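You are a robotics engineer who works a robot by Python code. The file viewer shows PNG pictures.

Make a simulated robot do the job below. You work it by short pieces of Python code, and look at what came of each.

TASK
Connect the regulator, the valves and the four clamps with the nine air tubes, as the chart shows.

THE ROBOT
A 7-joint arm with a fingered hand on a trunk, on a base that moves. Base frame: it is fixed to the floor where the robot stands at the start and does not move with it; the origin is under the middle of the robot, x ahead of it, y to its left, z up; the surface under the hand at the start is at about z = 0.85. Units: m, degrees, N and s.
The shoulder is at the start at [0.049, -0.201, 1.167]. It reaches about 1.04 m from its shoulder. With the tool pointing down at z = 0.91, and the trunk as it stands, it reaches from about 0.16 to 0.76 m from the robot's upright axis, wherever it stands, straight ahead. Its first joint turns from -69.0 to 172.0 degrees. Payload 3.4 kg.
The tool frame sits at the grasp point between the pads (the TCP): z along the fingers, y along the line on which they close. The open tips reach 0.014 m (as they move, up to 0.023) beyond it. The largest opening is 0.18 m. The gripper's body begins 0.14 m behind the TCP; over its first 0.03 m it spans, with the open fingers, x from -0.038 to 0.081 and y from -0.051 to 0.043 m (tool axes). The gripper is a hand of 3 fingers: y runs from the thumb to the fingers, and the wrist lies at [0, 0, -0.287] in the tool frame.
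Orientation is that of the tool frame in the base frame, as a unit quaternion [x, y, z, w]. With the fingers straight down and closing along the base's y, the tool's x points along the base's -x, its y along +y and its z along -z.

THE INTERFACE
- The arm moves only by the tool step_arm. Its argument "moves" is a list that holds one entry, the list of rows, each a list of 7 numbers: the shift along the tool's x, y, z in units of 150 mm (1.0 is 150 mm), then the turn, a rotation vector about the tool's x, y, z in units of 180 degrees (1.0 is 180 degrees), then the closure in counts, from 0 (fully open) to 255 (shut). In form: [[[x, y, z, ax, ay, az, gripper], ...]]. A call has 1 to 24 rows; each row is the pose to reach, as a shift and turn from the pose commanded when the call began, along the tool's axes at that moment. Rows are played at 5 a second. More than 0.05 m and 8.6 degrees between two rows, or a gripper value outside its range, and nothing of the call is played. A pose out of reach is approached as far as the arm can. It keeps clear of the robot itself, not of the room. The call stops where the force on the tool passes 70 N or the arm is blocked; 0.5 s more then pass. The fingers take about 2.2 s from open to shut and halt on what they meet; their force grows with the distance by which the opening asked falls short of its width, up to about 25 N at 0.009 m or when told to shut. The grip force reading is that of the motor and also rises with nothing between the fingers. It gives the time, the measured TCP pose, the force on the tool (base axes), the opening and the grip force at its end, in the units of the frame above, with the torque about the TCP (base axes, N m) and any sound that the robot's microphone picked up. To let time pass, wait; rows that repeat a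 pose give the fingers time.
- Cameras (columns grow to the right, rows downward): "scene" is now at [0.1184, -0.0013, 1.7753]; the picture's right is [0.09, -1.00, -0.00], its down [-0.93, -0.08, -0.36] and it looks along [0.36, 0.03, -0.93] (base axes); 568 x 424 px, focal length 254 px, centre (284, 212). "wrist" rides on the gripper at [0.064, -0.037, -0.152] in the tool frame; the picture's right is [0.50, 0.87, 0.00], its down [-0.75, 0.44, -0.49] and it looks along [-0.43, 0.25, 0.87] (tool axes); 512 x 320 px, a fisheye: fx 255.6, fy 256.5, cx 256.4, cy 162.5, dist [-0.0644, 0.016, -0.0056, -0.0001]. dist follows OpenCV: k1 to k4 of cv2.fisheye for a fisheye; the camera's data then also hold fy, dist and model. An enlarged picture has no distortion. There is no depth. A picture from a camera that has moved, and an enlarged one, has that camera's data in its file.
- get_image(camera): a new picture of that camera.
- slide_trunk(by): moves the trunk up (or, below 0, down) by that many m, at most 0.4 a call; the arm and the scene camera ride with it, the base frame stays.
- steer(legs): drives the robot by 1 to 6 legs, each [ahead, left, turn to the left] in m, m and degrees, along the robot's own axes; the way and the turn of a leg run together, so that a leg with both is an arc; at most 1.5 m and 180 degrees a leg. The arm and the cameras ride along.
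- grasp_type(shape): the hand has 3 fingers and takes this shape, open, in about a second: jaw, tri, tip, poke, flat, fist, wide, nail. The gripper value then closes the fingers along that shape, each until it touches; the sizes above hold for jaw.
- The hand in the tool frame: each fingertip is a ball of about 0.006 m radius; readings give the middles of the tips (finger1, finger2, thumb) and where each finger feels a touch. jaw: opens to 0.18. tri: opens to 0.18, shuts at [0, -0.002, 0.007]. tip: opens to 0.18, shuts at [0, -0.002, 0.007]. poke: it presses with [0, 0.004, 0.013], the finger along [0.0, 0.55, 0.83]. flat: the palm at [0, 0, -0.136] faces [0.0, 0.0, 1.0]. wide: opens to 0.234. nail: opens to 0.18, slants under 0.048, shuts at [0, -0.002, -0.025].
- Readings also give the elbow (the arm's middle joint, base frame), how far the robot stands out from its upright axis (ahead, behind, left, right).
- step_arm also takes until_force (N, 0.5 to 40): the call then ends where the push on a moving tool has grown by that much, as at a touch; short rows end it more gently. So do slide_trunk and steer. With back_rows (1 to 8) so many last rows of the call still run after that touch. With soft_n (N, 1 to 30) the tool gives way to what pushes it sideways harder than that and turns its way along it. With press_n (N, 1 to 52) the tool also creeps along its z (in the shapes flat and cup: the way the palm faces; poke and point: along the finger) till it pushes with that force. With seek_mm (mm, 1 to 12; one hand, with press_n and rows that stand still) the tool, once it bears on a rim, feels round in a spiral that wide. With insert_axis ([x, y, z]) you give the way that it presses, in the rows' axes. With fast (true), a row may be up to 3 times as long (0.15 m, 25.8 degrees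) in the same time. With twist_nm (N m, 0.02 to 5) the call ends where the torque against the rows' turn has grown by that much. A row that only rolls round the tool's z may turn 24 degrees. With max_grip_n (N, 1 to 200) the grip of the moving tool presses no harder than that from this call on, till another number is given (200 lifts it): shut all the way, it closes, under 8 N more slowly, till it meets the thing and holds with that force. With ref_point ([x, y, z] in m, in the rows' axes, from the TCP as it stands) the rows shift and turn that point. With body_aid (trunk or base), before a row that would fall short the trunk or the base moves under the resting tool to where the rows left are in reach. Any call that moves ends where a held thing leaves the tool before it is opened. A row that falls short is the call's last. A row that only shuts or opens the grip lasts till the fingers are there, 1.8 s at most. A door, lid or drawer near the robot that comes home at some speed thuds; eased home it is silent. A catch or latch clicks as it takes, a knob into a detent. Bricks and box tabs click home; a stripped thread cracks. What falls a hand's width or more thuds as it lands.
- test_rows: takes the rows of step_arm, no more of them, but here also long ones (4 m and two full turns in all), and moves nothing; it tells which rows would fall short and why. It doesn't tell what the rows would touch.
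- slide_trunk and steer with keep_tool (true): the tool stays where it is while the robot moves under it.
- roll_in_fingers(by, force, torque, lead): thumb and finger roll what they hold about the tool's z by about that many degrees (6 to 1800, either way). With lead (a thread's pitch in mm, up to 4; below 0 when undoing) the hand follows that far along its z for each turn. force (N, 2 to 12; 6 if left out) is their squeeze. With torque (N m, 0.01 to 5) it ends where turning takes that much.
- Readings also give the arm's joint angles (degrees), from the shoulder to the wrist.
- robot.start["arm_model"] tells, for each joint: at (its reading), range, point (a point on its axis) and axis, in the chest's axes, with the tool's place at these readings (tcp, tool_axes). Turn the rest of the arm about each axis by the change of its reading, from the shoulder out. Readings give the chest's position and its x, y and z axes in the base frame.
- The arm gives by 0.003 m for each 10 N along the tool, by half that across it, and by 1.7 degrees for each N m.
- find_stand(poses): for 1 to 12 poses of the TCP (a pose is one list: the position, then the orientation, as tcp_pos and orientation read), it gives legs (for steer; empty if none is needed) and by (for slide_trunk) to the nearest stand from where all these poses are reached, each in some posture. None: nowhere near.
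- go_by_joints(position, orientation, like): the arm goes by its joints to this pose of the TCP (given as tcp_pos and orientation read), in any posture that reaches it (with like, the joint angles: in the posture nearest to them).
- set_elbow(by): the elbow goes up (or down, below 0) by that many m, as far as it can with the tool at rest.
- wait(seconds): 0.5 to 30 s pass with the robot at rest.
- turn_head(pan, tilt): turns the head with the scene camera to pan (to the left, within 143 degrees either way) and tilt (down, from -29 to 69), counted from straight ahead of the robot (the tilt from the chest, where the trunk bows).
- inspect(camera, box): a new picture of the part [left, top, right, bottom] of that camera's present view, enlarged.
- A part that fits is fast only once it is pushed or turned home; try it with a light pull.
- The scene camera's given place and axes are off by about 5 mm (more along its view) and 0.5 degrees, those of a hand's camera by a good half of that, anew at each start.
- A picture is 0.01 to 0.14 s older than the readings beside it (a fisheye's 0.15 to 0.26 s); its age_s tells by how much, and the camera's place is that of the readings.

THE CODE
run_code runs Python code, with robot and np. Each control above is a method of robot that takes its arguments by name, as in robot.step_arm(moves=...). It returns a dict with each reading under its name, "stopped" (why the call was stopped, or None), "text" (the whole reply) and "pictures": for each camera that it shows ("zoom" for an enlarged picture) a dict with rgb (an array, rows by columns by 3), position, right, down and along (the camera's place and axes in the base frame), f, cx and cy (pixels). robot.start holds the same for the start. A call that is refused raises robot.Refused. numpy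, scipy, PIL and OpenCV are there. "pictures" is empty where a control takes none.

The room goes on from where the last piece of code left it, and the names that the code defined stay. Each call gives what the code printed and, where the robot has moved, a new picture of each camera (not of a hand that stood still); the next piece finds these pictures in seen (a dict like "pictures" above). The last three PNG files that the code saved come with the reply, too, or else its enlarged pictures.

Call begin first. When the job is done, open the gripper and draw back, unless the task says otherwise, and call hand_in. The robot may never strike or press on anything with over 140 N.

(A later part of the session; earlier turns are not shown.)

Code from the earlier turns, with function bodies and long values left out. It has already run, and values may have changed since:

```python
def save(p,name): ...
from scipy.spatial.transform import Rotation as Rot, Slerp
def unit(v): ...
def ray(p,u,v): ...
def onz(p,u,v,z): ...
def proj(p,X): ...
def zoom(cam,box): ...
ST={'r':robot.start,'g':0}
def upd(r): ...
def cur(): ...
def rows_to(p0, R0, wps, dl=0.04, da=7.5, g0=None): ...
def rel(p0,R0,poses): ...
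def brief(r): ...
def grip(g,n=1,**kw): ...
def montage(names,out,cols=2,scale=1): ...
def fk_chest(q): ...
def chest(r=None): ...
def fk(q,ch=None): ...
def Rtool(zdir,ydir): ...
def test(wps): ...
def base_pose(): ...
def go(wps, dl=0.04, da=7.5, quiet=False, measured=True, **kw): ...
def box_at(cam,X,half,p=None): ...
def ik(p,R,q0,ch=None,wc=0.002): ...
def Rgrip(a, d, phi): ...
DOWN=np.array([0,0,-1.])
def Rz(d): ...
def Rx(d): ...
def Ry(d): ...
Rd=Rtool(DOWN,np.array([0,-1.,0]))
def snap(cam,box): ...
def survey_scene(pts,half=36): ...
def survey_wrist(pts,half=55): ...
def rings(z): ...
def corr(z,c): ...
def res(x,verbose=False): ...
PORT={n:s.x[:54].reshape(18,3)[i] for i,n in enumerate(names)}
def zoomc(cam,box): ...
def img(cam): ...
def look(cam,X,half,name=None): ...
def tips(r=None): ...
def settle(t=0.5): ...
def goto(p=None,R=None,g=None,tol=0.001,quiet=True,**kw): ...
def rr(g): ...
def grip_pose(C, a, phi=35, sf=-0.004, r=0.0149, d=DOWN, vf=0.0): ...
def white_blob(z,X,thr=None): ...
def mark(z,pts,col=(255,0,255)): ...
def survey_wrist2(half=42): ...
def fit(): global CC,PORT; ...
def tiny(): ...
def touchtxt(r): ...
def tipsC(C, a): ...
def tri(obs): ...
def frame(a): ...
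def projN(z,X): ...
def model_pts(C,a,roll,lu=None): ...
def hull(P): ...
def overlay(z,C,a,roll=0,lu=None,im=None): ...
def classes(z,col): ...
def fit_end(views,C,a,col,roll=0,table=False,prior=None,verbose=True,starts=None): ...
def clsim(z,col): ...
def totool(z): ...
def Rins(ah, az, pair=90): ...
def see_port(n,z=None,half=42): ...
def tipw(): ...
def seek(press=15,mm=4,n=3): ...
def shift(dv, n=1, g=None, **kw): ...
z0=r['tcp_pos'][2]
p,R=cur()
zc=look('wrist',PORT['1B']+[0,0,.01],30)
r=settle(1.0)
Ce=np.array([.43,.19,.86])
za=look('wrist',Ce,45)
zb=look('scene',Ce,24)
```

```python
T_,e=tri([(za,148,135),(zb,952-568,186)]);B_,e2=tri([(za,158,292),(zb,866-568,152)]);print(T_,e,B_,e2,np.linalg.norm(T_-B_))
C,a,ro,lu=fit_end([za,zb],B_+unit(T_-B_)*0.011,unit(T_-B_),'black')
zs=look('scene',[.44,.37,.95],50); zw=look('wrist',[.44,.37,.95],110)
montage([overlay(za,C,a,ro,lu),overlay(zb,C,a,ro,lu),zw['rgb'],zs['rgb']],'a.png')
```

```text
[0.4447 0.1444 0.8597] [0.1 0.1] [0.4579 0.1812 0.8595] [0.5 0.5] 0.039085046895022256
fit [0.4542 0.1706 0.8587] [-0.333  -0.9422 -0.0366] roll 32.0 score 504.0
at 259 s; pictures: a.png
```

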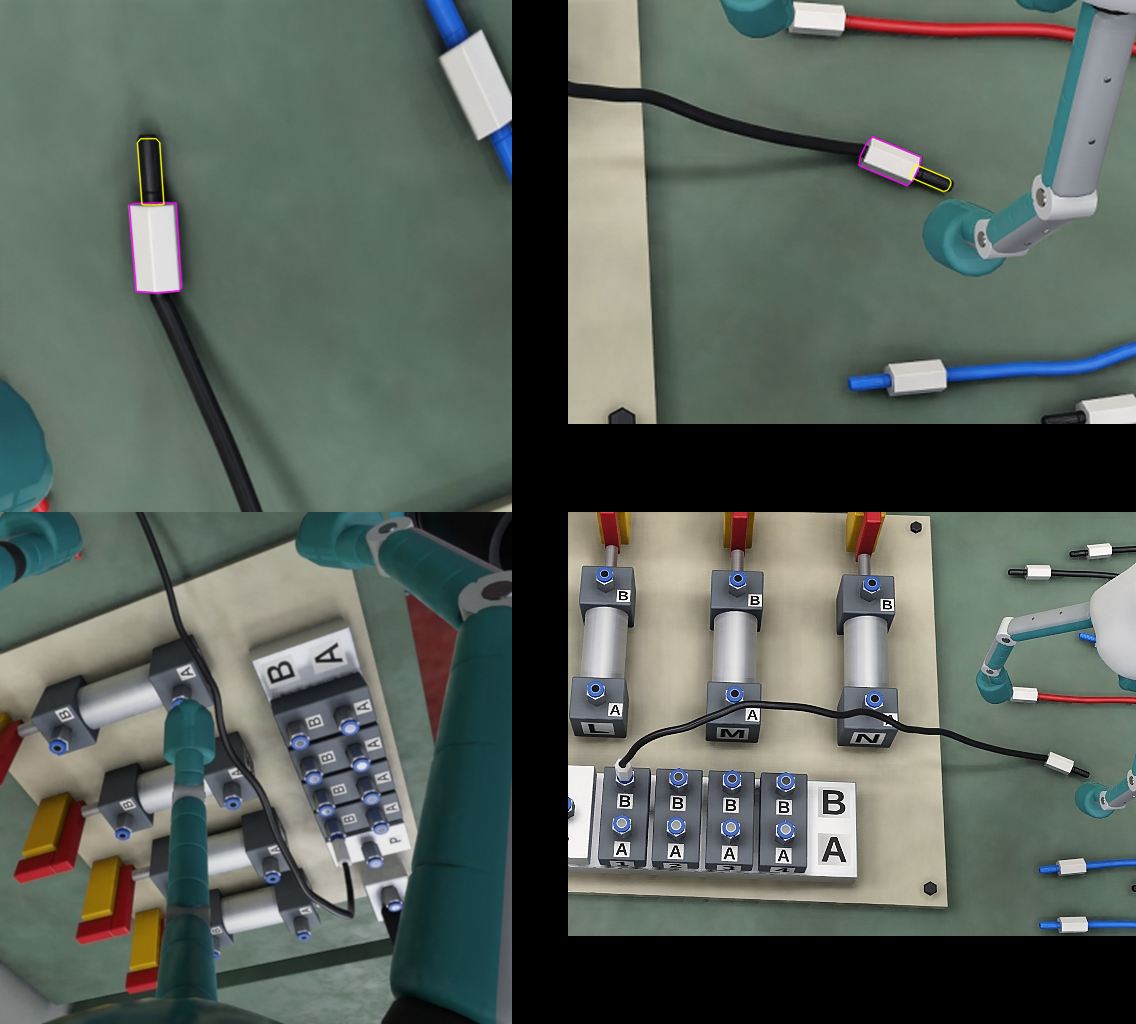

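```python
TL=0.0167
a=unit([a[0],a[1],0])
p,R=grip_pose(C,a,phi=38,sf=-0.005,r=0.014,vf=-0.001)
print(test([(p+[0,0,0.12],R,222),(p,R,222)]))
r=go([(p+[0,0,0.12],R,222)],dl=0.03); r=go([(p+[0,0,0.025],R,222)],dl=0.02,until_force=5); r=settle(0.8)
za=look('wrist',C,42); zb=look('scene',C,24)
C2,a2,ro2,lu2=fit_end([za,zb],C,a,'black',roll=30)
print(tipsC(C2,a2))
montage([overlay(za,C2,a2,ro2,lu2),overlay(zb,C2,a2,ro2,lu2)],'a.png')
```

```text
every row is in reach
fingertips at the last pose, as now bent (base frame): [[0.419, 0.201, 0.842], [0.506, 0.17, 0.843], [0.446, 0.139, 0.907]]
t=261.6 p=[0.4573, 0.1757, 0.9888] F=[-1.1, 0.1, 0.2] T=[0.0, 0.0, -0.01] w=0.0227 ff=0.0 q=[124.2, 26.4, -131.9, 95.4, -79.1, 112.7, 163.1] stop=None
t=266.1 p=[0.4571, 0.1766, 0.8912] F=[-0.8, 0.4, -1.2] T=[0.01, -0.01, -0.01] w=0.0227 ff=0.0 q=[115.1, 24.1, -134.7, 92.8, -82.2, 105.5, 166.7] stop=None
fit [0.4544 0.1706 0.8577] [-0.317  -0.9472 -0.0488] roll 83.7 score 243.1
[[-7.6, -14.1, 21.4], [-6.3, 15.8, 21.0], [7.6, -0.0, 42.9]]
at 267 s; pictures: scene, wrist, a.png
```

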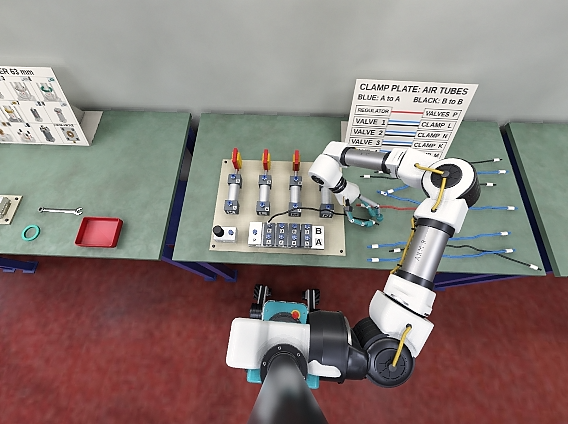

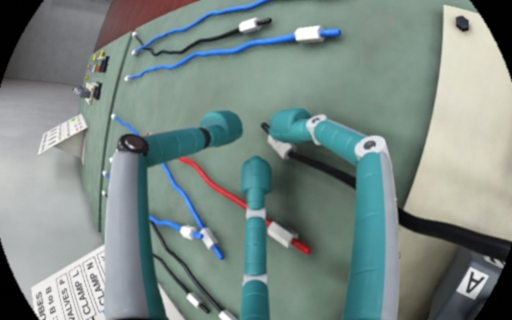

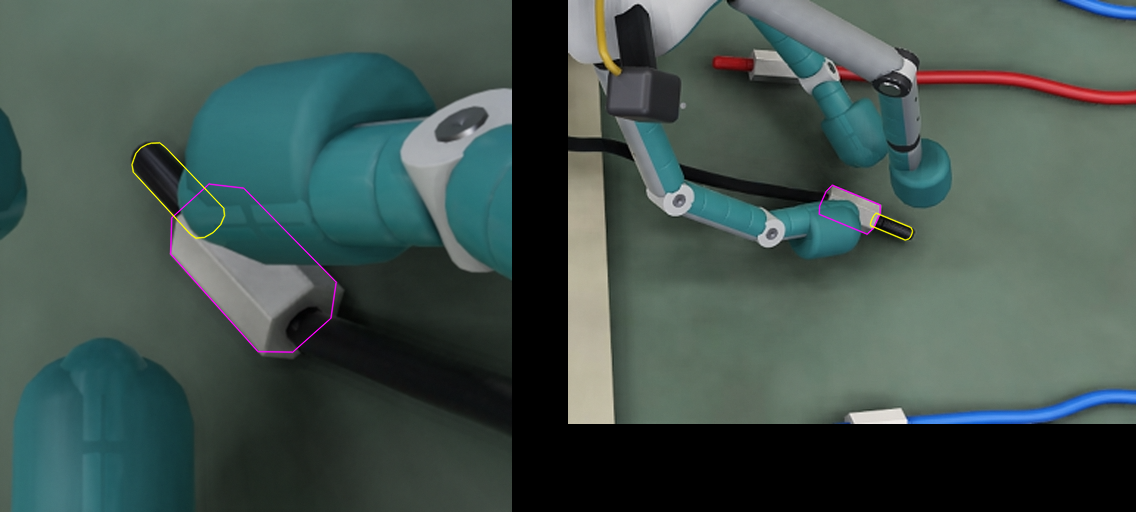

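```python
C,a=C2,unit([a2[0],a2[1],0])
def lat(a): return unit(np.cross([0,0,1.],a))
t=np.array(tipsC(C,a)); dv=lat(a)*(-(t[0,1]+t[1,1])/2e3)+a*(-6.0-(t[0,0]+t[1,0])/2)/1e3
r=shift(dv+[0,0,-0.016],3); print(tipsC(C,a))
r=shift([0,0,-0.010],10,until_force=3); print(r['stopped']); r=settle(); print(tipsC(C,a),r['mean force'],touchtxt(r))
r=shift([0,0,-0.002],1); print(tipsC(C,a),r['force'],touchtxt(r))
za=look('wrist',C,42)
r=grip(255,2,max_grip_n=5); r=settle(); print(tipsC(C,a),brief(r),touchtxt(r))
zb=look('wrist',C,42)
r=shift([0,0,0.025],6); r=settle(); print(brief(r),touchtxt(r),r['fingertips'])
zc=look('wrist',cur()[0],42)
montage([za['rgb'],zb['rgb'],zc['rgb']],'a.png',cols=3,scale=0.8)
```

```text
[[-6.7, -14.4, 7.4], [-5.4, 15.6, 6.9], [9.6, -0.3, 28.1]]
stopped in row 10: the force on the tool changed by as much as was asked; the commanded pose now lies on the row's line, as far along as the tool got
[[-7.3, -14.4, -1.5], [-6.6, 15.4, -1.3], [9.2, 0.1, 19.7]] [0.12, -0.29, 2.23] ['touch: [[0.0135, 0.0125, 0.0143], [-0.0129, 0.0121, 0.0142], -]']
[[-6.0, -14.6, -1.4], [-5.2, 14.9, -0.3], [9.4, -0.7, 19.1]] [-0.6, 1.0, 6.6] ['touch: [[0.013, 0.0115, 0.0136], [-0.0133, 0.0115, 0.0139], -]']
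[[-4.3, -11.8, 2.6], [-2.6, 8.3, 3.2], [2.5, -0.4, 9.1]] t=273.9 p=[0.4555, 0.177, 0.866] F=[-0.7, -0.9, 3.6] T=[0.0, 0.01, -0.02] w=0.0075 ff=4.7 q=[112.3, 23.4, -135.1, 91.7, -83.3, 104.0, 167.6] stop=None ['touch: [[0.0069, 0.0058, 0.0073], [-0.0047, 0.0031, 0.007], [0.0008, -0.0013, 0.0093]]']
t=276.0 p=[0.456, 0.1774, 0.8905] F=[-0.2, -0.7, 0.0] T=[-0.01, 0.04, 0.03] w=0.0067 ff=4.9 q=[114.9, 24.3, -134.4, 93.1, -82.3, 105.7, 167.0] stop=None ['touch: [[0.0067, 0.0062, 0.0097], [-0.0054, 0.0035, 0.0085], [-0.0007, 0.0002, 0.0078]]'] [[0.0102, 0.0044, 0.0066], [-0.0081, 0.0035, 0.0063], [0.0002, -0.0025, 0.0058]]
at 276 s; pictures: scene, wrist, a.png
```

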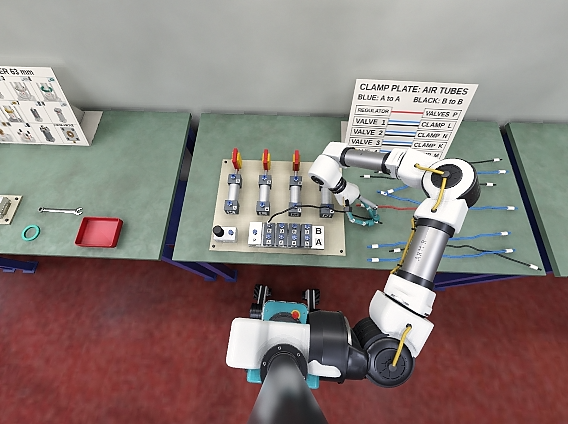

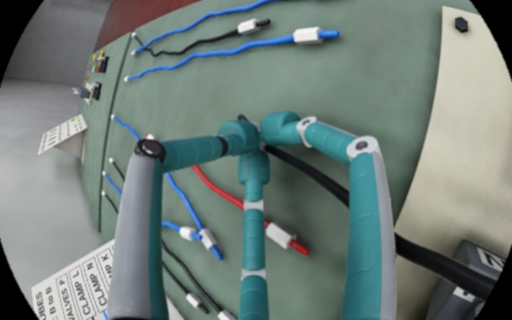

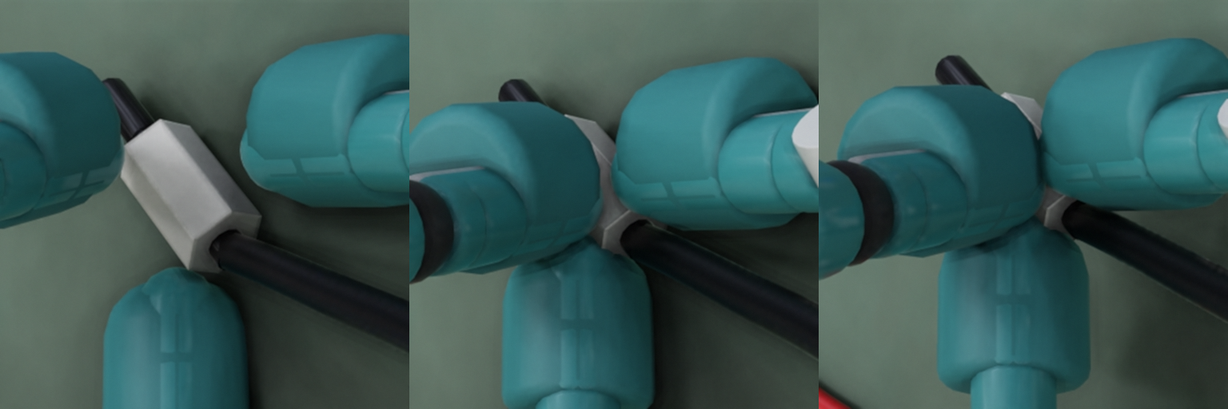

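```python
zs=[]
for f in (7,9,12):
    r=grip(255,3,max_grip_n=f); r=settle(1.0); print(f,r['gripper_width'],r['finger_force'],r['fingertips'],touchtxt(r))
    zs.append(look('wrist',cur()[0],42)['rgb'])
    if r['fingertips'][2][1]>0.002: break
zs.append(look('scene',cur()[0],24)['rgb'])
montage(zs,'a.png',cols=4,scale=0.7)
```

```text
7 0.0051 7.0 [[0.0102, 0.0044, 0.0066], [-0.0082, 0.0028, 0.0069], [-0.0001, -0.0015, 0.0052]] ['touch: [[0.0066, 0.0069, 0.0102], [-0.0045, 0.0054, 0.0107], [-0.0004, 0.0012, 0.007]]']
9 0.0041 8.7 [[0.009, 0.0035, 0.0065], [-0.0082, 0.0028, 0.0069], [-0.0003, -0.0012, 0.0047]] ['touch: [[0.0063, 0.0061, 0.0114], [-0.004, 0.0023, 0.0079], -]']
12 0.0039 11.6 [[0.0091, 0.004, 0.0067], [-0.0082, 0.0028, 0.0069], [-0.0003, -0.0012, 0.0047]] ['touch: [[0.0062, 0.006, 0.0124], [-0.0046, 0.0043, 0.0088], -]']
at 281 s; pictures: scene, wrist, a.png
```

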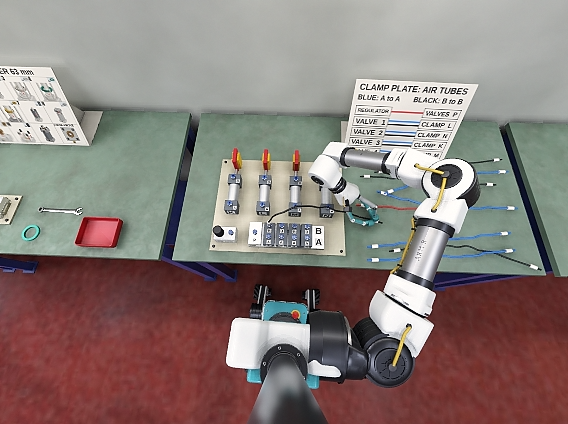

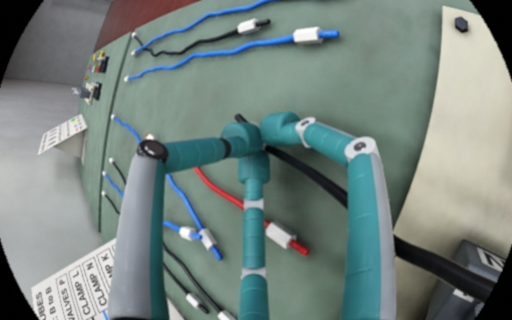

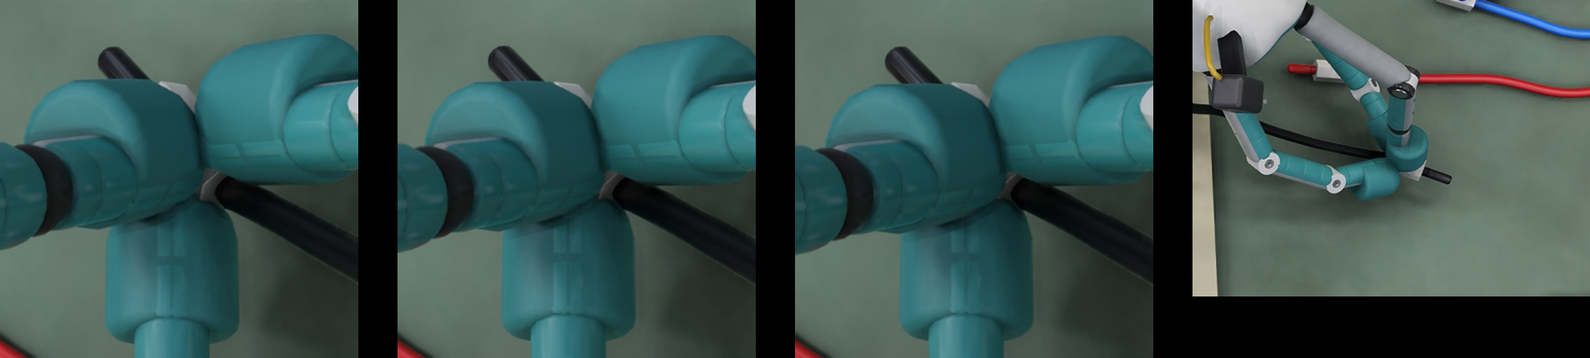

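```python
r=shift([0,0,-0.026],13,until_force=2.5); print(brief(r))
r=grip(222,2); r=shift([0,0,0.015],2); r=settle(0.8)
za=look('wrist',C,42); zb=look('scene',C,24)
C2,a2,ro2,lu2=fit_end([za,zb],C,a,'black',roll=30)
print(tipsC(C2,a2))
montage([overlay(za,C2,a2,ro2,lu2),overlay(zb,C2,a2,ro2,lu2)],'a.png')
```

```text
t=284.3 p=[0.4566, 0.1776, 0.8687] F=[-0.6, -0.9, 1.7] T=[0.04, 0.04, -0.01] w=0.0036 ff=12.0 q=[112.6, 23.7, -134.8, 92.0, -83.3, 104.4, 167.6] stop=stopped in row 13: the force on the tool changed by as much as was asked; the commanded pose now lies on the row's line, as far along as the tool got
fit [0.4518 0.164  0.8584] [-0.3378 -0.9391 -0.0631] roll 41.0 score 331.9
[[-16.8, -15.4, 11.6], [-17.0, 15.7, 12.3], [-0.5, 0.1, 34.8]]
at 287 s; pictures: scene, wrist, a.png
```

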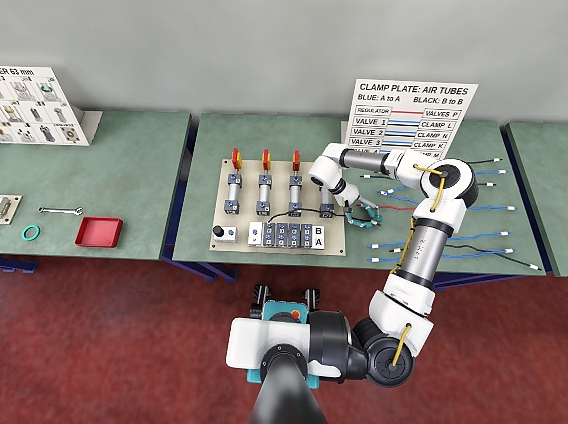

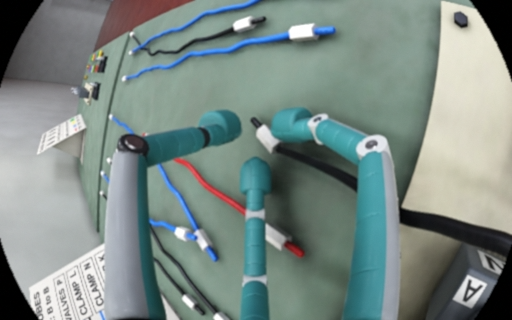

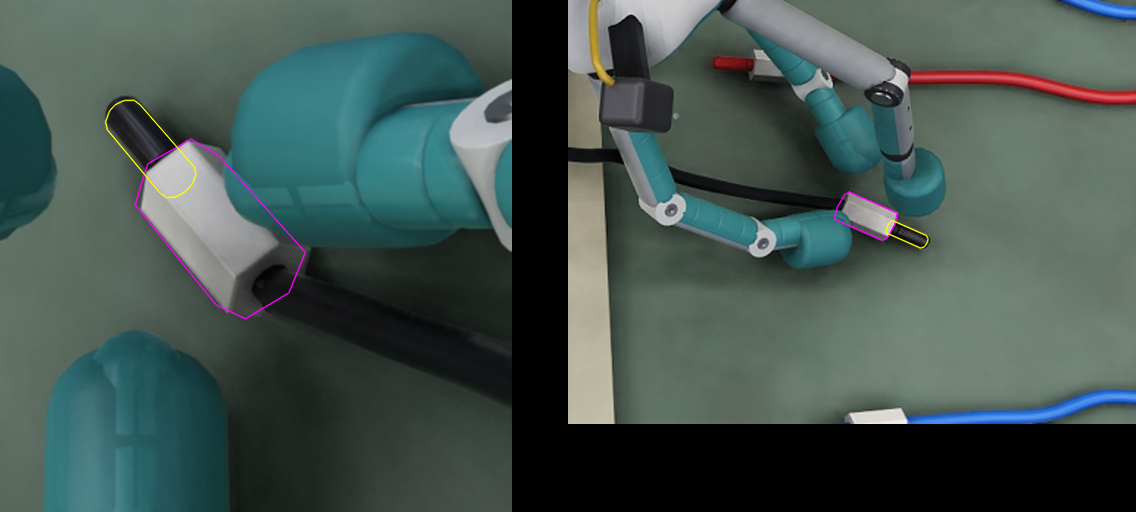

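```python
C,a=C2,unit([a2[0],a2[1],0])
def centre_on(C,a,sf,dz):
    t=np.array(tipsC(C,a)); dv=lat(a)*(-(t[0,1]+t[1,1])/2e3)+a*(sf-(t[0,0]+t[1,0])/2)/1e3
    return shift(dv+[0,0,dz],3)
r=centre_on(C,a,-7.5,-0.006); print(tipsC(C,a))
r=shift([0,0,-0.010],10,until_force=3); print(r['stopped']); r=settle(); print(tipsC(C,a),r['mean force'],r['tcp_pos'])
def rows_rel(lst,**kw):
    p,R=cur(); rows=[[*map(float,R.T@np.asarray(d,float)/0.15),0,0,0,float(g)] for d,g in lst]; ST['g']=lst[-1][1]
    return upd(robot.step_arm(moves=[rows],**kw))
r=rows_rel([([0,0,-0.002],222),([0,0,-0.0035],222),([0,0,-0.005],255),([0,0,-0.006],255),([0,0,-0.006],255),([0,0,-0.006],255)],max_grip_n=6); print(tipsC(C,a),brief(r),touchtxt(r))
r=settle(); print(tipsC(C,a),brief(r),touchtxt(r))
zb=look('wrist',C,42)
r=shift([0,0,0.025],6); r=settle(); print(brief(r),touchtxt(r),r['fingertips'])
zc=look('wrist',cur()[0],42)
montage([zb['rgb'],zc['rgb']],'a.png',cols=3,scale=0.8)
```

```text
[[-6.5, -16.2, 7.3], [-6.6, 14.9, 8.0], [11.2, -0.7, 29.4]]
None
[[-6.2, -14.9, -1.6], [-6.2, 15.7, -1.5], [10.7, 0.8, 20.1]] [0.13, 0.3, 0.81] [0.4549, 0.1697, 0.8685]
[[-3.1, -12.0, -0.8], [-3.0, 9.9, -1.7], [4.1, 0.1, 8.0]] t=292.5 p=[0.4534, 0.1699, 0.8638] F=[0.6, -0.3, 4.9] T=[-0.04, 0.01, -0.02] w=0.0094 ff=5.5 q=[112.1, 24.5, -135.0, 92.5, -84.2, 104.0, 167.8] stop=None ['touch: [[0.0062, 0.004, 0.0071], [-0.0075, 0.0038, 0.0072], [0.0001, -0.0049, 0.0087]]']
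[[-2.0, -10.6, 0.4], [-2.1, 9.6, 0.8], [4.3, 0.1, 8.3]] t=293.0 p=[0.4533, 0.1698, 0.8641] F=[1.3, -1.3, 6.3] T=[-0.05, -0.01, -0.01] w=0.009 ff=4.9 q=[112.1, 24.5, -135.0, 92.5, -84.2, 104.0, 167.8] stop=None ['touch: [[0.0057, 0.0039, 0.0077], [-0.0069, 0.0032, 0.007], [-0.0005, -0.0046, 0.0095]]']
t=295.1 p=[0.4532, 0.1705, 0.8872] F=[0.2, 0.7, -0.1] T=[0.02, 0.01, 0.04] w=0.0056 ff=5.4 q=[114.6, 25.3, -134.3, 93.8, -83.2, 105.7, 167.1] stop=None ['touch: [[0.0045, 0.0036, 0.0103], [-0.0059, 0.0038, 0.0103], [-0.0006, 0.0, 0.0071]]'] [[0.0088, 0.0037, 0.0069], [-0.0086, 0.002, 0.007], [0.0, -0.003, 0.0045]]
at 295 s; pictures: scene, wrist, a.png
```

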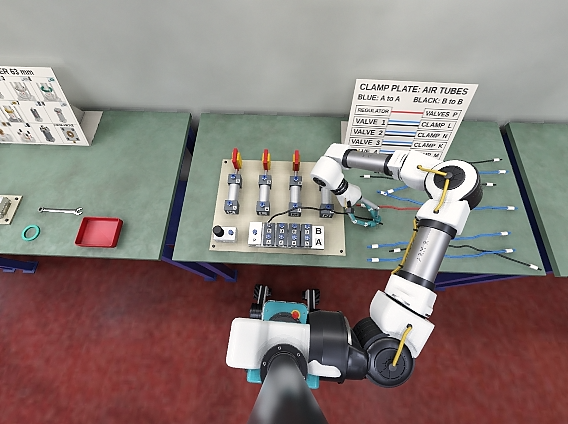

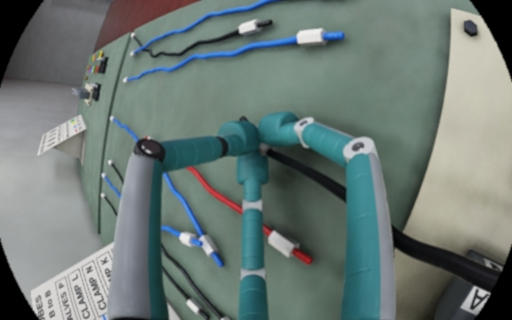

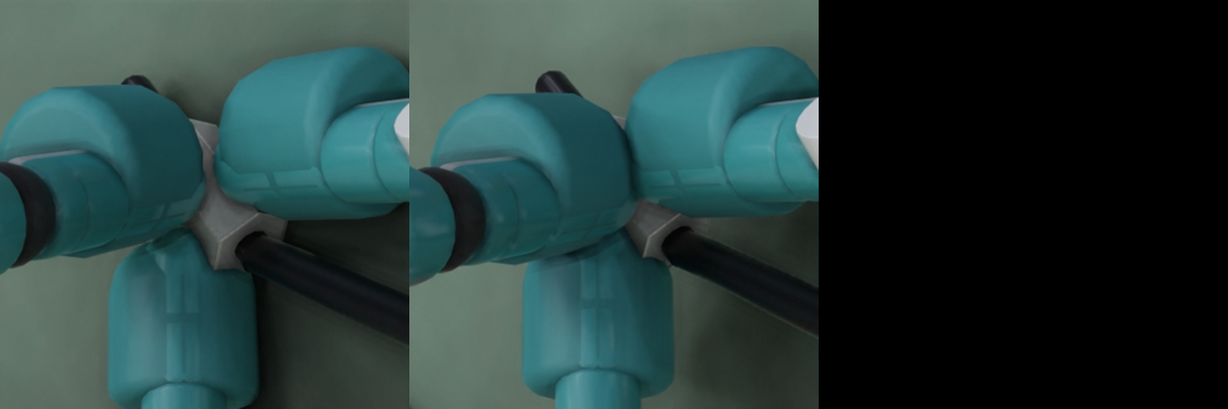

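```python
r=grip(255,3,max_grip_n=15); r=settle(1.0); print(r['gripper_width'],r['finger_force'],r['fingertips'],touchtxt(r))
p1,R1=cur()
r=go([([.47,.22,1.0],R1)],dl=0.02); r=settle(0.6)
V=[totool(look('wrist',cur()[0],42)),totool(look('scene',cur()[0],24))]
ah=unit([0,-np.sin(np.radians(42)),np.cos(np.radians(42))]);Ch=np.array([0,0.005,0.012])
aw=R1@ah
R2=Rot.from_rotvec(aw*np.radians(-55)).as_matrix()@R1
print(test([(cur()[0],R2,255)])[:100])
r=go([(None,R2)]); r=settle(0.6); print(r['fingertips'],touchtxt(r))
V.append(totool(look('scene',cur()[0],24))); V.append(totool(look('wrist',cur()[0],42)))
Ch,ah,roh,luh=fit_end(V,Ch,ah,'black')
print('phi',np.degrees(np.arccos(ah[2])),'tip',Ch+ah*0.0277)
montage([overlay(z,Ch,ah,roh,luh) for z in V],'a.png')
```

```text
0.0053 15.5 [[0.0088, 0.0037, 0.0069], [-0.0086, 0.002, 0.007], [0.0, 0.0007, 0.0034]] ['touch: [[0.0066, 0.005, 0.0122], [-0.0065, 0.0035, 0.0123], [-0.0013, 0.0007, 0.0079]]']
STOP/short: stopped in row 7: the held thing left the tool; the commanded pose is now the measured one err [ 0.0005 -0.0041 -0.0036] 
t=299.0 p=[0.4705, 0.2159, 0.9964] F=[0.0, 0.4, -0.2] T=[-0.01, 0.0, 0.02] w=0.0001 ff=9.6 q=[125.7, 19.8, -132.9, 90.8, -73.7, 112.2, 162.0] stop=stopped in row 7: the held thing left the tool; the commanded pose is now the measured one
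would fall short: row 1 (row 1: joint 3, 6 at its end (1 is at the shoulder); short by 0.003 m and 2
STOP/short: None err [-0.0009  0.0028 -0.001 ] 
t=301.1 p=[0.4693, 0.2187, 0.9954] F=[-0.2, -0.3, -0.7] T=[0.0, 0.0, 0.01] w=0.0001 ff=15.1 q=[123.2, 13.6, -146.2, 73.9, -56.9, 115.3, 128.9] stop=None
[[0.0077, 0.0023, 0.008], [-0.007, 0.0008, 0.0079], [-0.0001, 0.0026, 0.0039]] []
fit [ 0.012  -0.      0.0149] [-0.5944 -0.1608  0.7879] roll -4.8 score 17.0
phi 38.00743455878966 tip [-0.0045 -0.0045  0.0368]
at 302 s; pictures: scene, wrist, a.png
```

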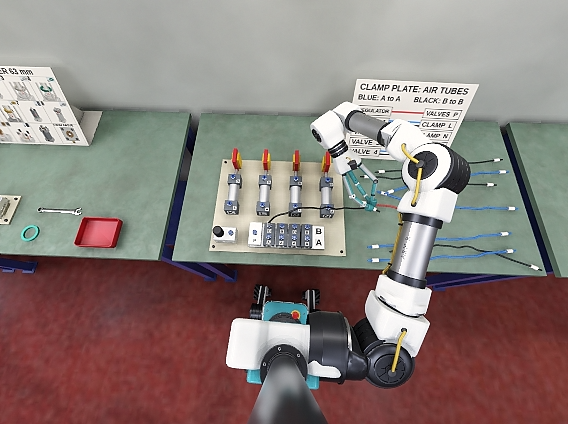

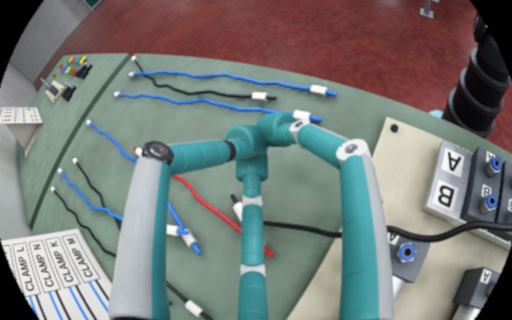

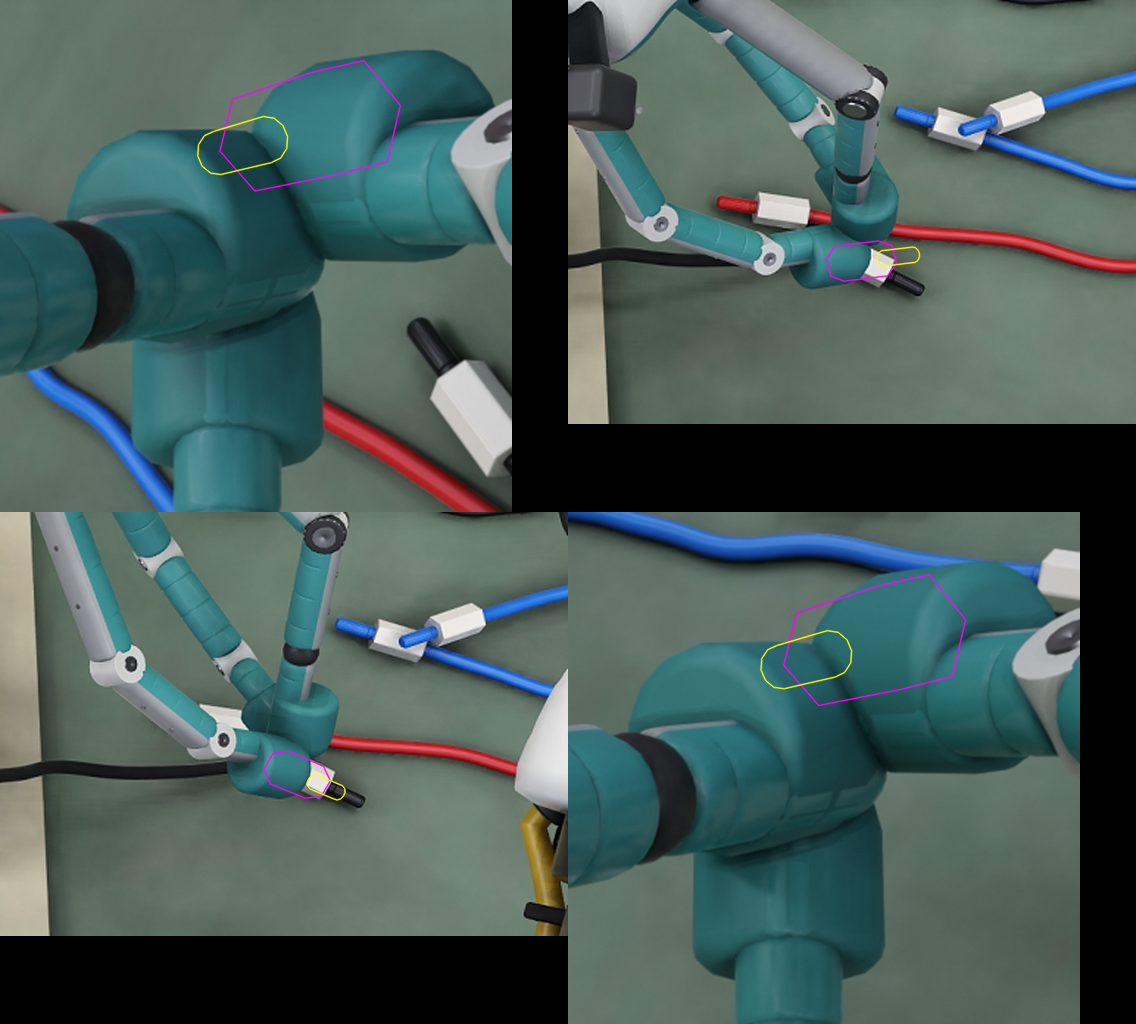

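```python
r=go([(None,R1,222)]); r=go([([.47,.19,0.93],R1)],dl=0.02); r=settle(0.8)
Cg=np.array([.475,.175,.858])
za=look('wrist',Cg+[0.01,0.01,0],55); zb=look('scene',Cg+[0.01,0.01,0],26)
montage([za['rgb'],zb['rgb']],'a.png')
```

```text
t=303.4 p=[0.4696, 0.2169, 0.9945] F=[0.6, -0.3, 0.5] T=[-0.04, 0.01, 0.0] w=0.0234 ff=0.1 q=[133.3, 12.4, -146.0, 91.9, -64.6, 101.2, 158.0] stop=None
t=304.6 p=[0.4679, 0.1879, 0.9315] F=[0.7, 0.5, -0.4] T=[0.01, 0.04, 0.03] w=0.0234 ff=0.1 q=[127.0, 15.4, -147.0, 92.3, -69.8, 97.9, 161.1] stop=None
at 305 s; pictures: scene, wrist, a.png
```

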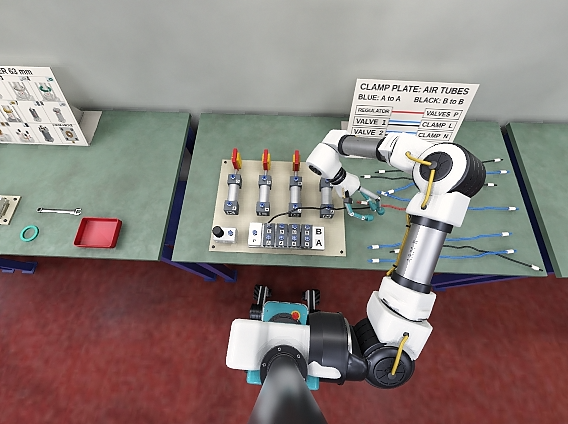

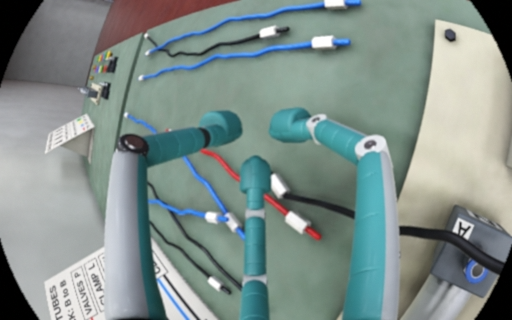

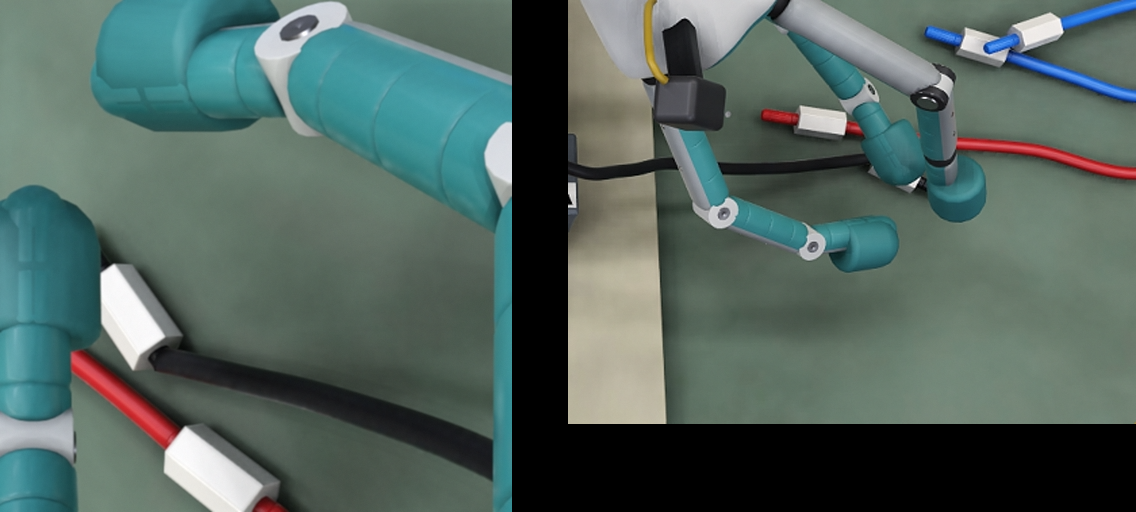

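```python
B_=onz(za,158,357,0.858); print(B_)
a=unit([-0.42,-0.9,0]);C=B_+a*0.011
p,R=grip_pose(C,a,phi=38,sf=-0.009,r=0.014,vf=-0.001)
r=go([(p+[0,0,0.02],R,222)],dl=0.02,until_force=5); r=settle(0.8)
za=look('wrist',C,42); zb=look('scene',C,24)
C2,a2,ro2,lu2=fit_end([za,zb],C,a,'black',roll=30)
print(tipsC(C2,a2))
montage([overlay(za,C2,a2,ro2,lu2),overlay(zb,C2,a2,ro2,lu2)],'a.png',scale=0.8)
```

```text
[0.5156 0.1754 0.858 ]
t=308.5 p=[0.5157, 0.1767, 0.887] F=[-0.3, 1.0, -0.1] T=[0.02, 0.0, 0.04] w=0.0234 ff=0.2 q=[115.5, 17.2, -141.8, 76.9, -75.6, 102.6, 158.3] stop=None
fit [0.5106 0.1639 0.8576] [-0.3927 -0.9177 -0.0594] roll 34.7 score 305.3
[[-15.9, -17.0, 17.4], [-14.1, 14.5, 17.4], [0.3, -0.6, 39.8]]
at 309 s; pictures: scene, wrist, a.png
```

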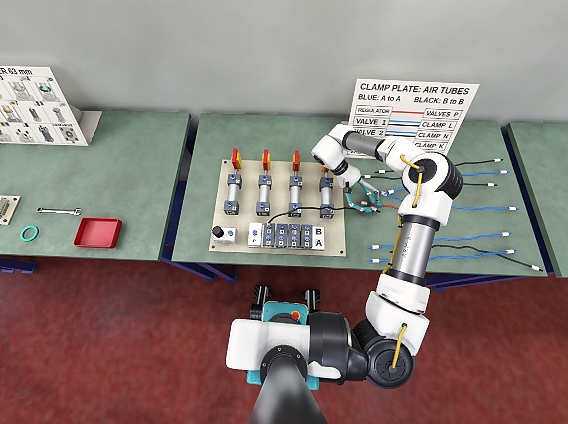

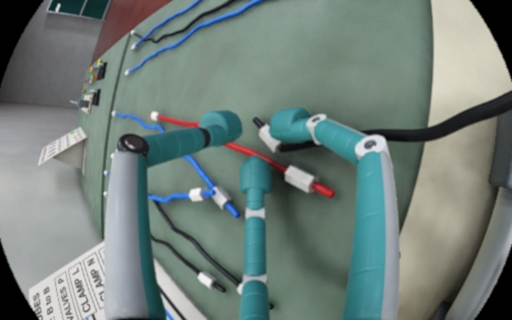

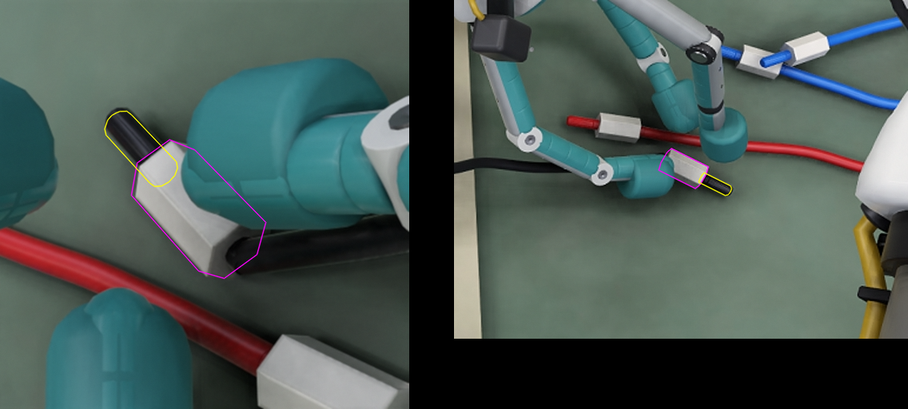

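```python
C,a=C2,unit([a2[0],a2[1],0])
def pinch(C,a,sf=-6.5,f=5):
    t=np.array(tipsC(C,a)); h=(t[0,2]+t[1,2])/2e3
    r=centre_on(C,a,sf,-(h-0.005)); print('above',tipsC(C,a))
    r=shift([0,0,-0.009],9,until_force=3); print('down',tipsC(C,a),r['force'],bool(r['stopped']))
    g=ST['g']
    r=rows_rel([([0,0,-0.0015],g),([0,0,-0.003],g),([0,0,-0.0045],255),([0,0,-0.0055],255),([0,0,-0.0055],255),([0,0,-0.0055],255)],max_grip_n=f); print('shut',tipsC(C,a),r['gripper_width'],r['force'],touchtxt(r))
    return r
r=pinch(C,a)
r=rows_rel([([0,0,0.008],255),([0,0.005,0.02],255),([-0.01,0.02,0.03],255),([-0.02,0.04,0.035],255),([-0.03,0.06,0.035],255),([-0.035,0.07,0.03],255)]); print(brief(r),touchtxt(r))
za=look('wrist',cur()[0],60); zb=look('scene',[.45,.38,.9],60)
montage([za['rgb'],zb['rgb']],'a.png')
```

```text
above [[-7.6, -14.9, 4.5], [-5.8, 17.0, 5.2], [9.9, 1.5, 25.9]]
down [[-7.6, -14.6, 3.0], [-5.2, 16.7, 4.4], [9.8, 1.8, 24.4]] [-0.5, 0.4, 4.2] True
shut [[-4.2, -7.3, 3.6], [-1.6, 12.0, 5.3], [1.6, 1.7, 10.1]] 0.0048 [1.0, -0.4, 4.0] ['touch: [[0.0062, 0.0052, 0.008], [-0.005, 0.002, 0.0079], [-0.0011, -0.0019, 0.0094]]']
t=315.6 p=[0.4791, 0.2382, 0.896] F=[1.0, -2.7, 2.3] T=[0.28, 0.06, -0.01] w=0.0034 ff=4.1 q=[115.9, 14.4, -136.5, 82.4, -71.8, 105.7, 167.1] stop=None ['touch: [[0.0062, 0.0039, 0.0106], [-0.0046, 0.0027, 0.0101], -]']
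at 316 s; pictures: scene, wrist, a.png
```

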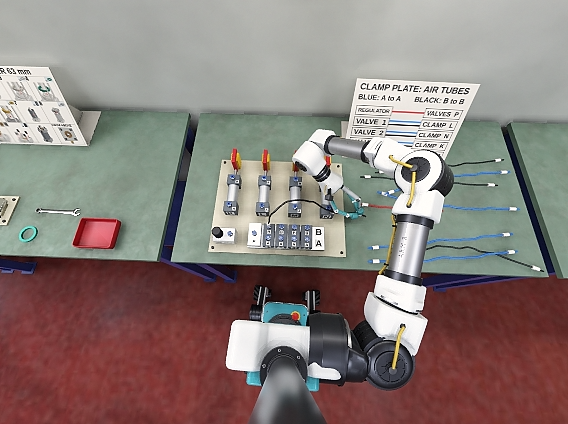

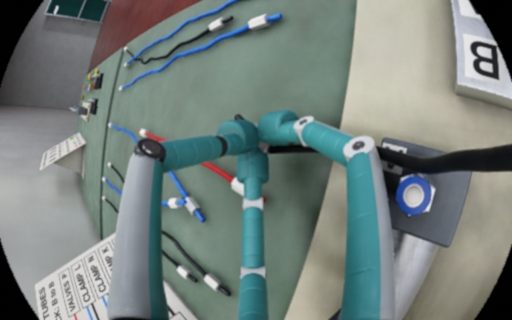

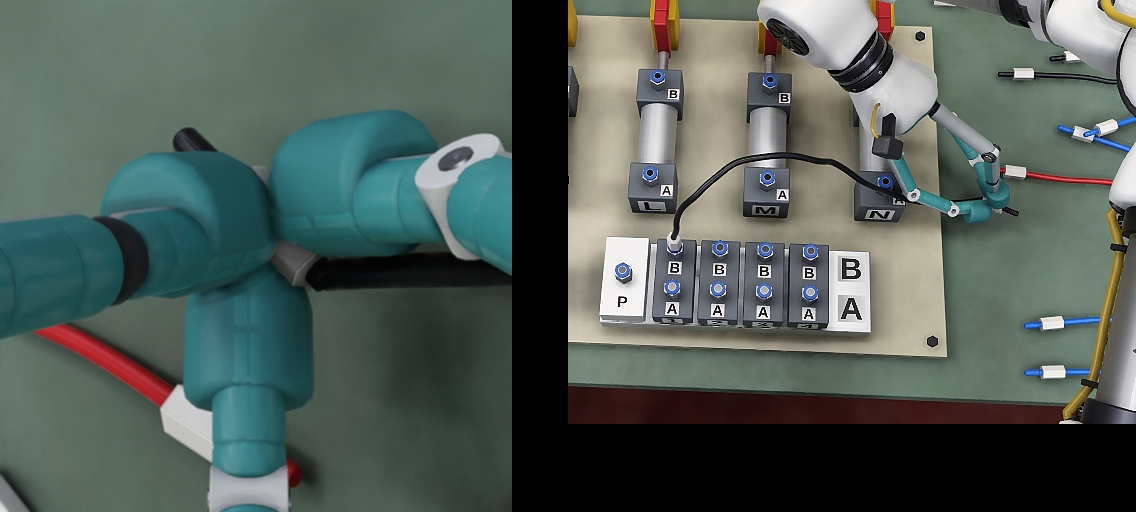

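```python
r=shift([0,-0.004,0.008],2); r=settle(); print(r['mean force'],r['torque'])
r=grip(205,2); r=shift([0,-0.01,0.035],3); r=settle(1.5); print(r['mean force'])
za=look('wrist',[.48,.23,.87],60); zb=look('scene',[.48,.25,.88],30)
montage([za['rgb'],zb['rgb']],'a.png')
```

```text
[0.24, -0.22, -0.44] [0.01, 0.01, 0.0]
[-0.27, -0.07, 0.02]
at 321 s; pictures: scene, wrist, a.png
```

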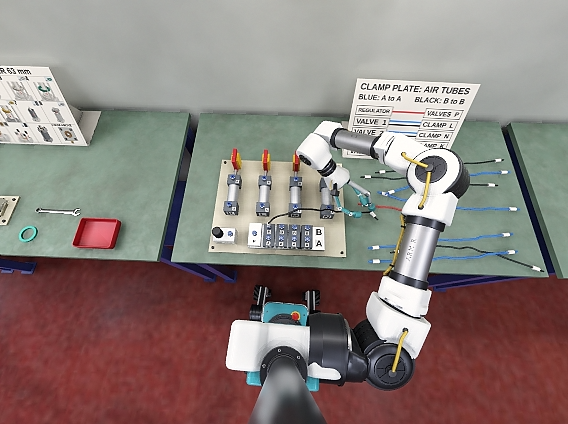

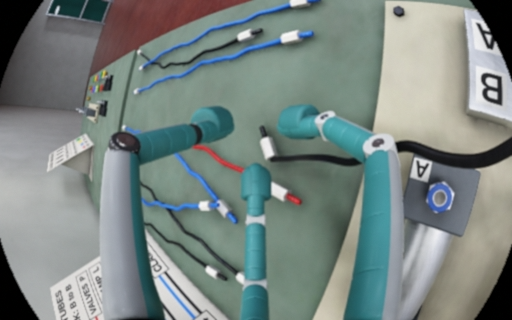

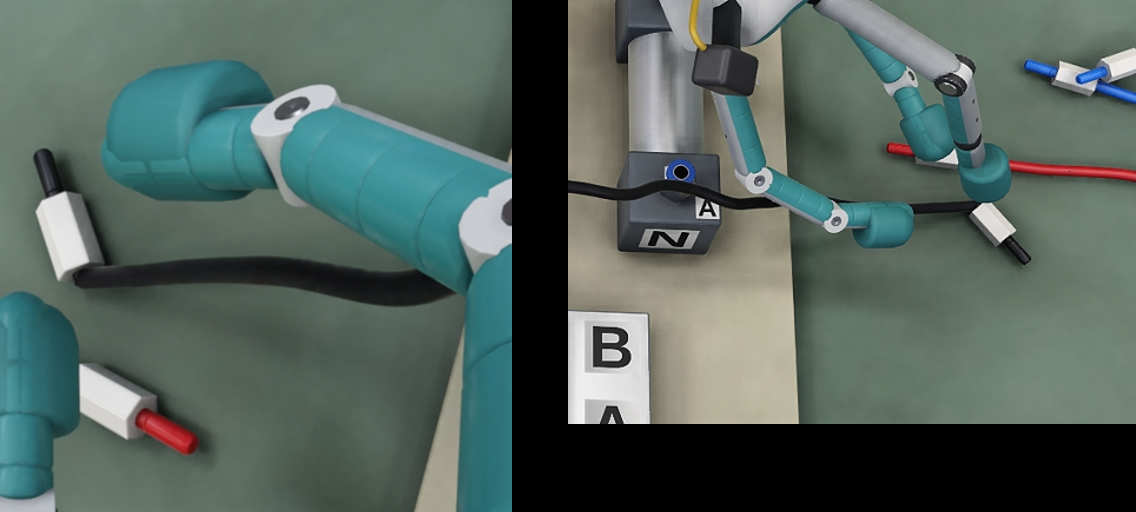

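```python
T_=onz(za,43,150,0.858);B_=onz(za,82,273,0.858);print(T_,B_,onz(zb,1027-568,261,.858),onz(zb,979-568,208,.858))
C,a,ro,lu=fit_end([za,zb],B_+unit(T_-B_)*0.011,unit(T_-B_),'black',roll=30)
a=unit([a[0],a[1],0])
for sgn in (1,-1):
    R=Rtool(DOWN,lat(a)*sgn); print(sgn,lat(a)*sgn,test([(C+[0,0,0.1],R,200),(C+[0,0,0.01],R,200)])[:150])
montage([overlay(za,C,a,ro,lu),overlay(zb,C,a,ro,lu)],'a.png',scale=0.6)
```

```text
[0.4667 0.153  0.858 ] [0.4966 0.1782 0.858 ] [0.4675 0.1503 0.858 ] [0.4962 0.1751 0.858 ]
fit [0.4891 0.1676 0.855 ] [-0.754  -0.6558 -0.0369] roll 17.1 score 397.0
1 [ 0.6563 -0.7545  0.    ] would fall short: row 1, 2 (row 1: joint 3, 7 at its end (1 is at the shoulder); short by 0.052 m and 104.0 degrees; another posture of the arm reache
-1 [-0.6563  0.7545 -0.    ] every row is in reach
fingertips at the last pose, as now bent (base frame): [[0.467, 0.163, 0.86], [0.498, 0.191, 0.86], [0.506, 0.15, 0.86]]
at 321 s; pictures: scene, wrist, a.png
```

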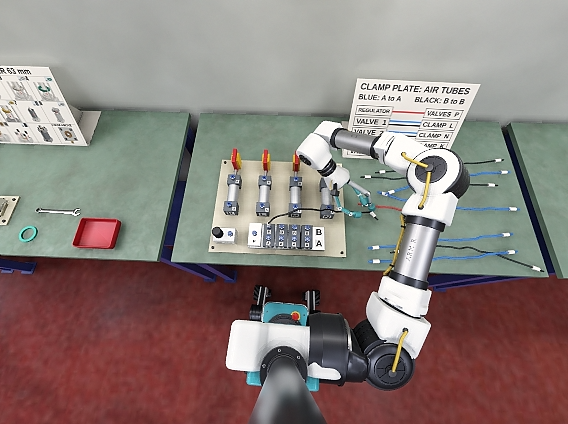

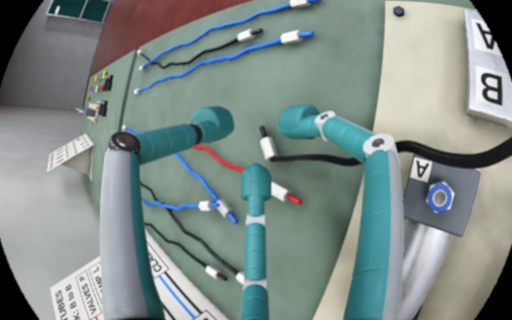

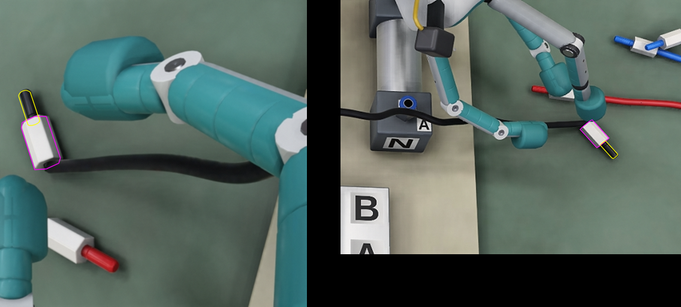

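```python
def ray_plane(z,u,v,z2,uv1,uv2):
    o,d=ray(z,u,v);o2,d1=ray(z2,*uv1);_,d2=ray(z2,*uv2);n=np.cross(d1,d2);return o+d*((o2-o)@n)/(d@n)
for u,v in [(130,274),(200,268),(250,268),(300,275)]: print(ray_plane(za,u,v,zb,(410,208),(280,207)))
G=ray_plane(za,220,268,zb,(410,208),(280,207))
Rg=Rtool(DOWN,np.array([-1.,0,0]))
r=go([(G+[0,0,0.09],Rg,195)],dl=0.02); r=go([(G+[0,0,0.035],Rg,195)],dl=0.02); settle(0.6)
za=look('wrist',G,45); zb=look('scene',G,26)
montage([mark(za,[G]),mark(zb,[G])],'a.png',scale=0.7)
```

```text
[0.4913 0.1998 0.8656]
[0.4824 0.2301 0.8823]
[0.4785 0.246  0.8892]
[0.4767 0.2581 0.8913]
t=325.0 p=[0.4828, 0.2367, 0.976] F=[0.3, 0.0, 0.7] T=[-0.05, 0.01, 0.02] w=0.0426 ff=0.1 q=[126.8, 56.9, -116.6, 106.8, -74.3, 85.9, 45.6] stop=None
t=326.0 p=[0.4788, 0.2381, 0.9192] F=[0.5, -0.4, 0.5] T=[0.01, -0.04, -0.03] w=0.0426 ff=0.1 q=[124.0, 57.3, -120.2, 109.0, -77.9, 80.1, 46.9] stop=None
at 327 s; pictures: scene, wrist, a.png
```

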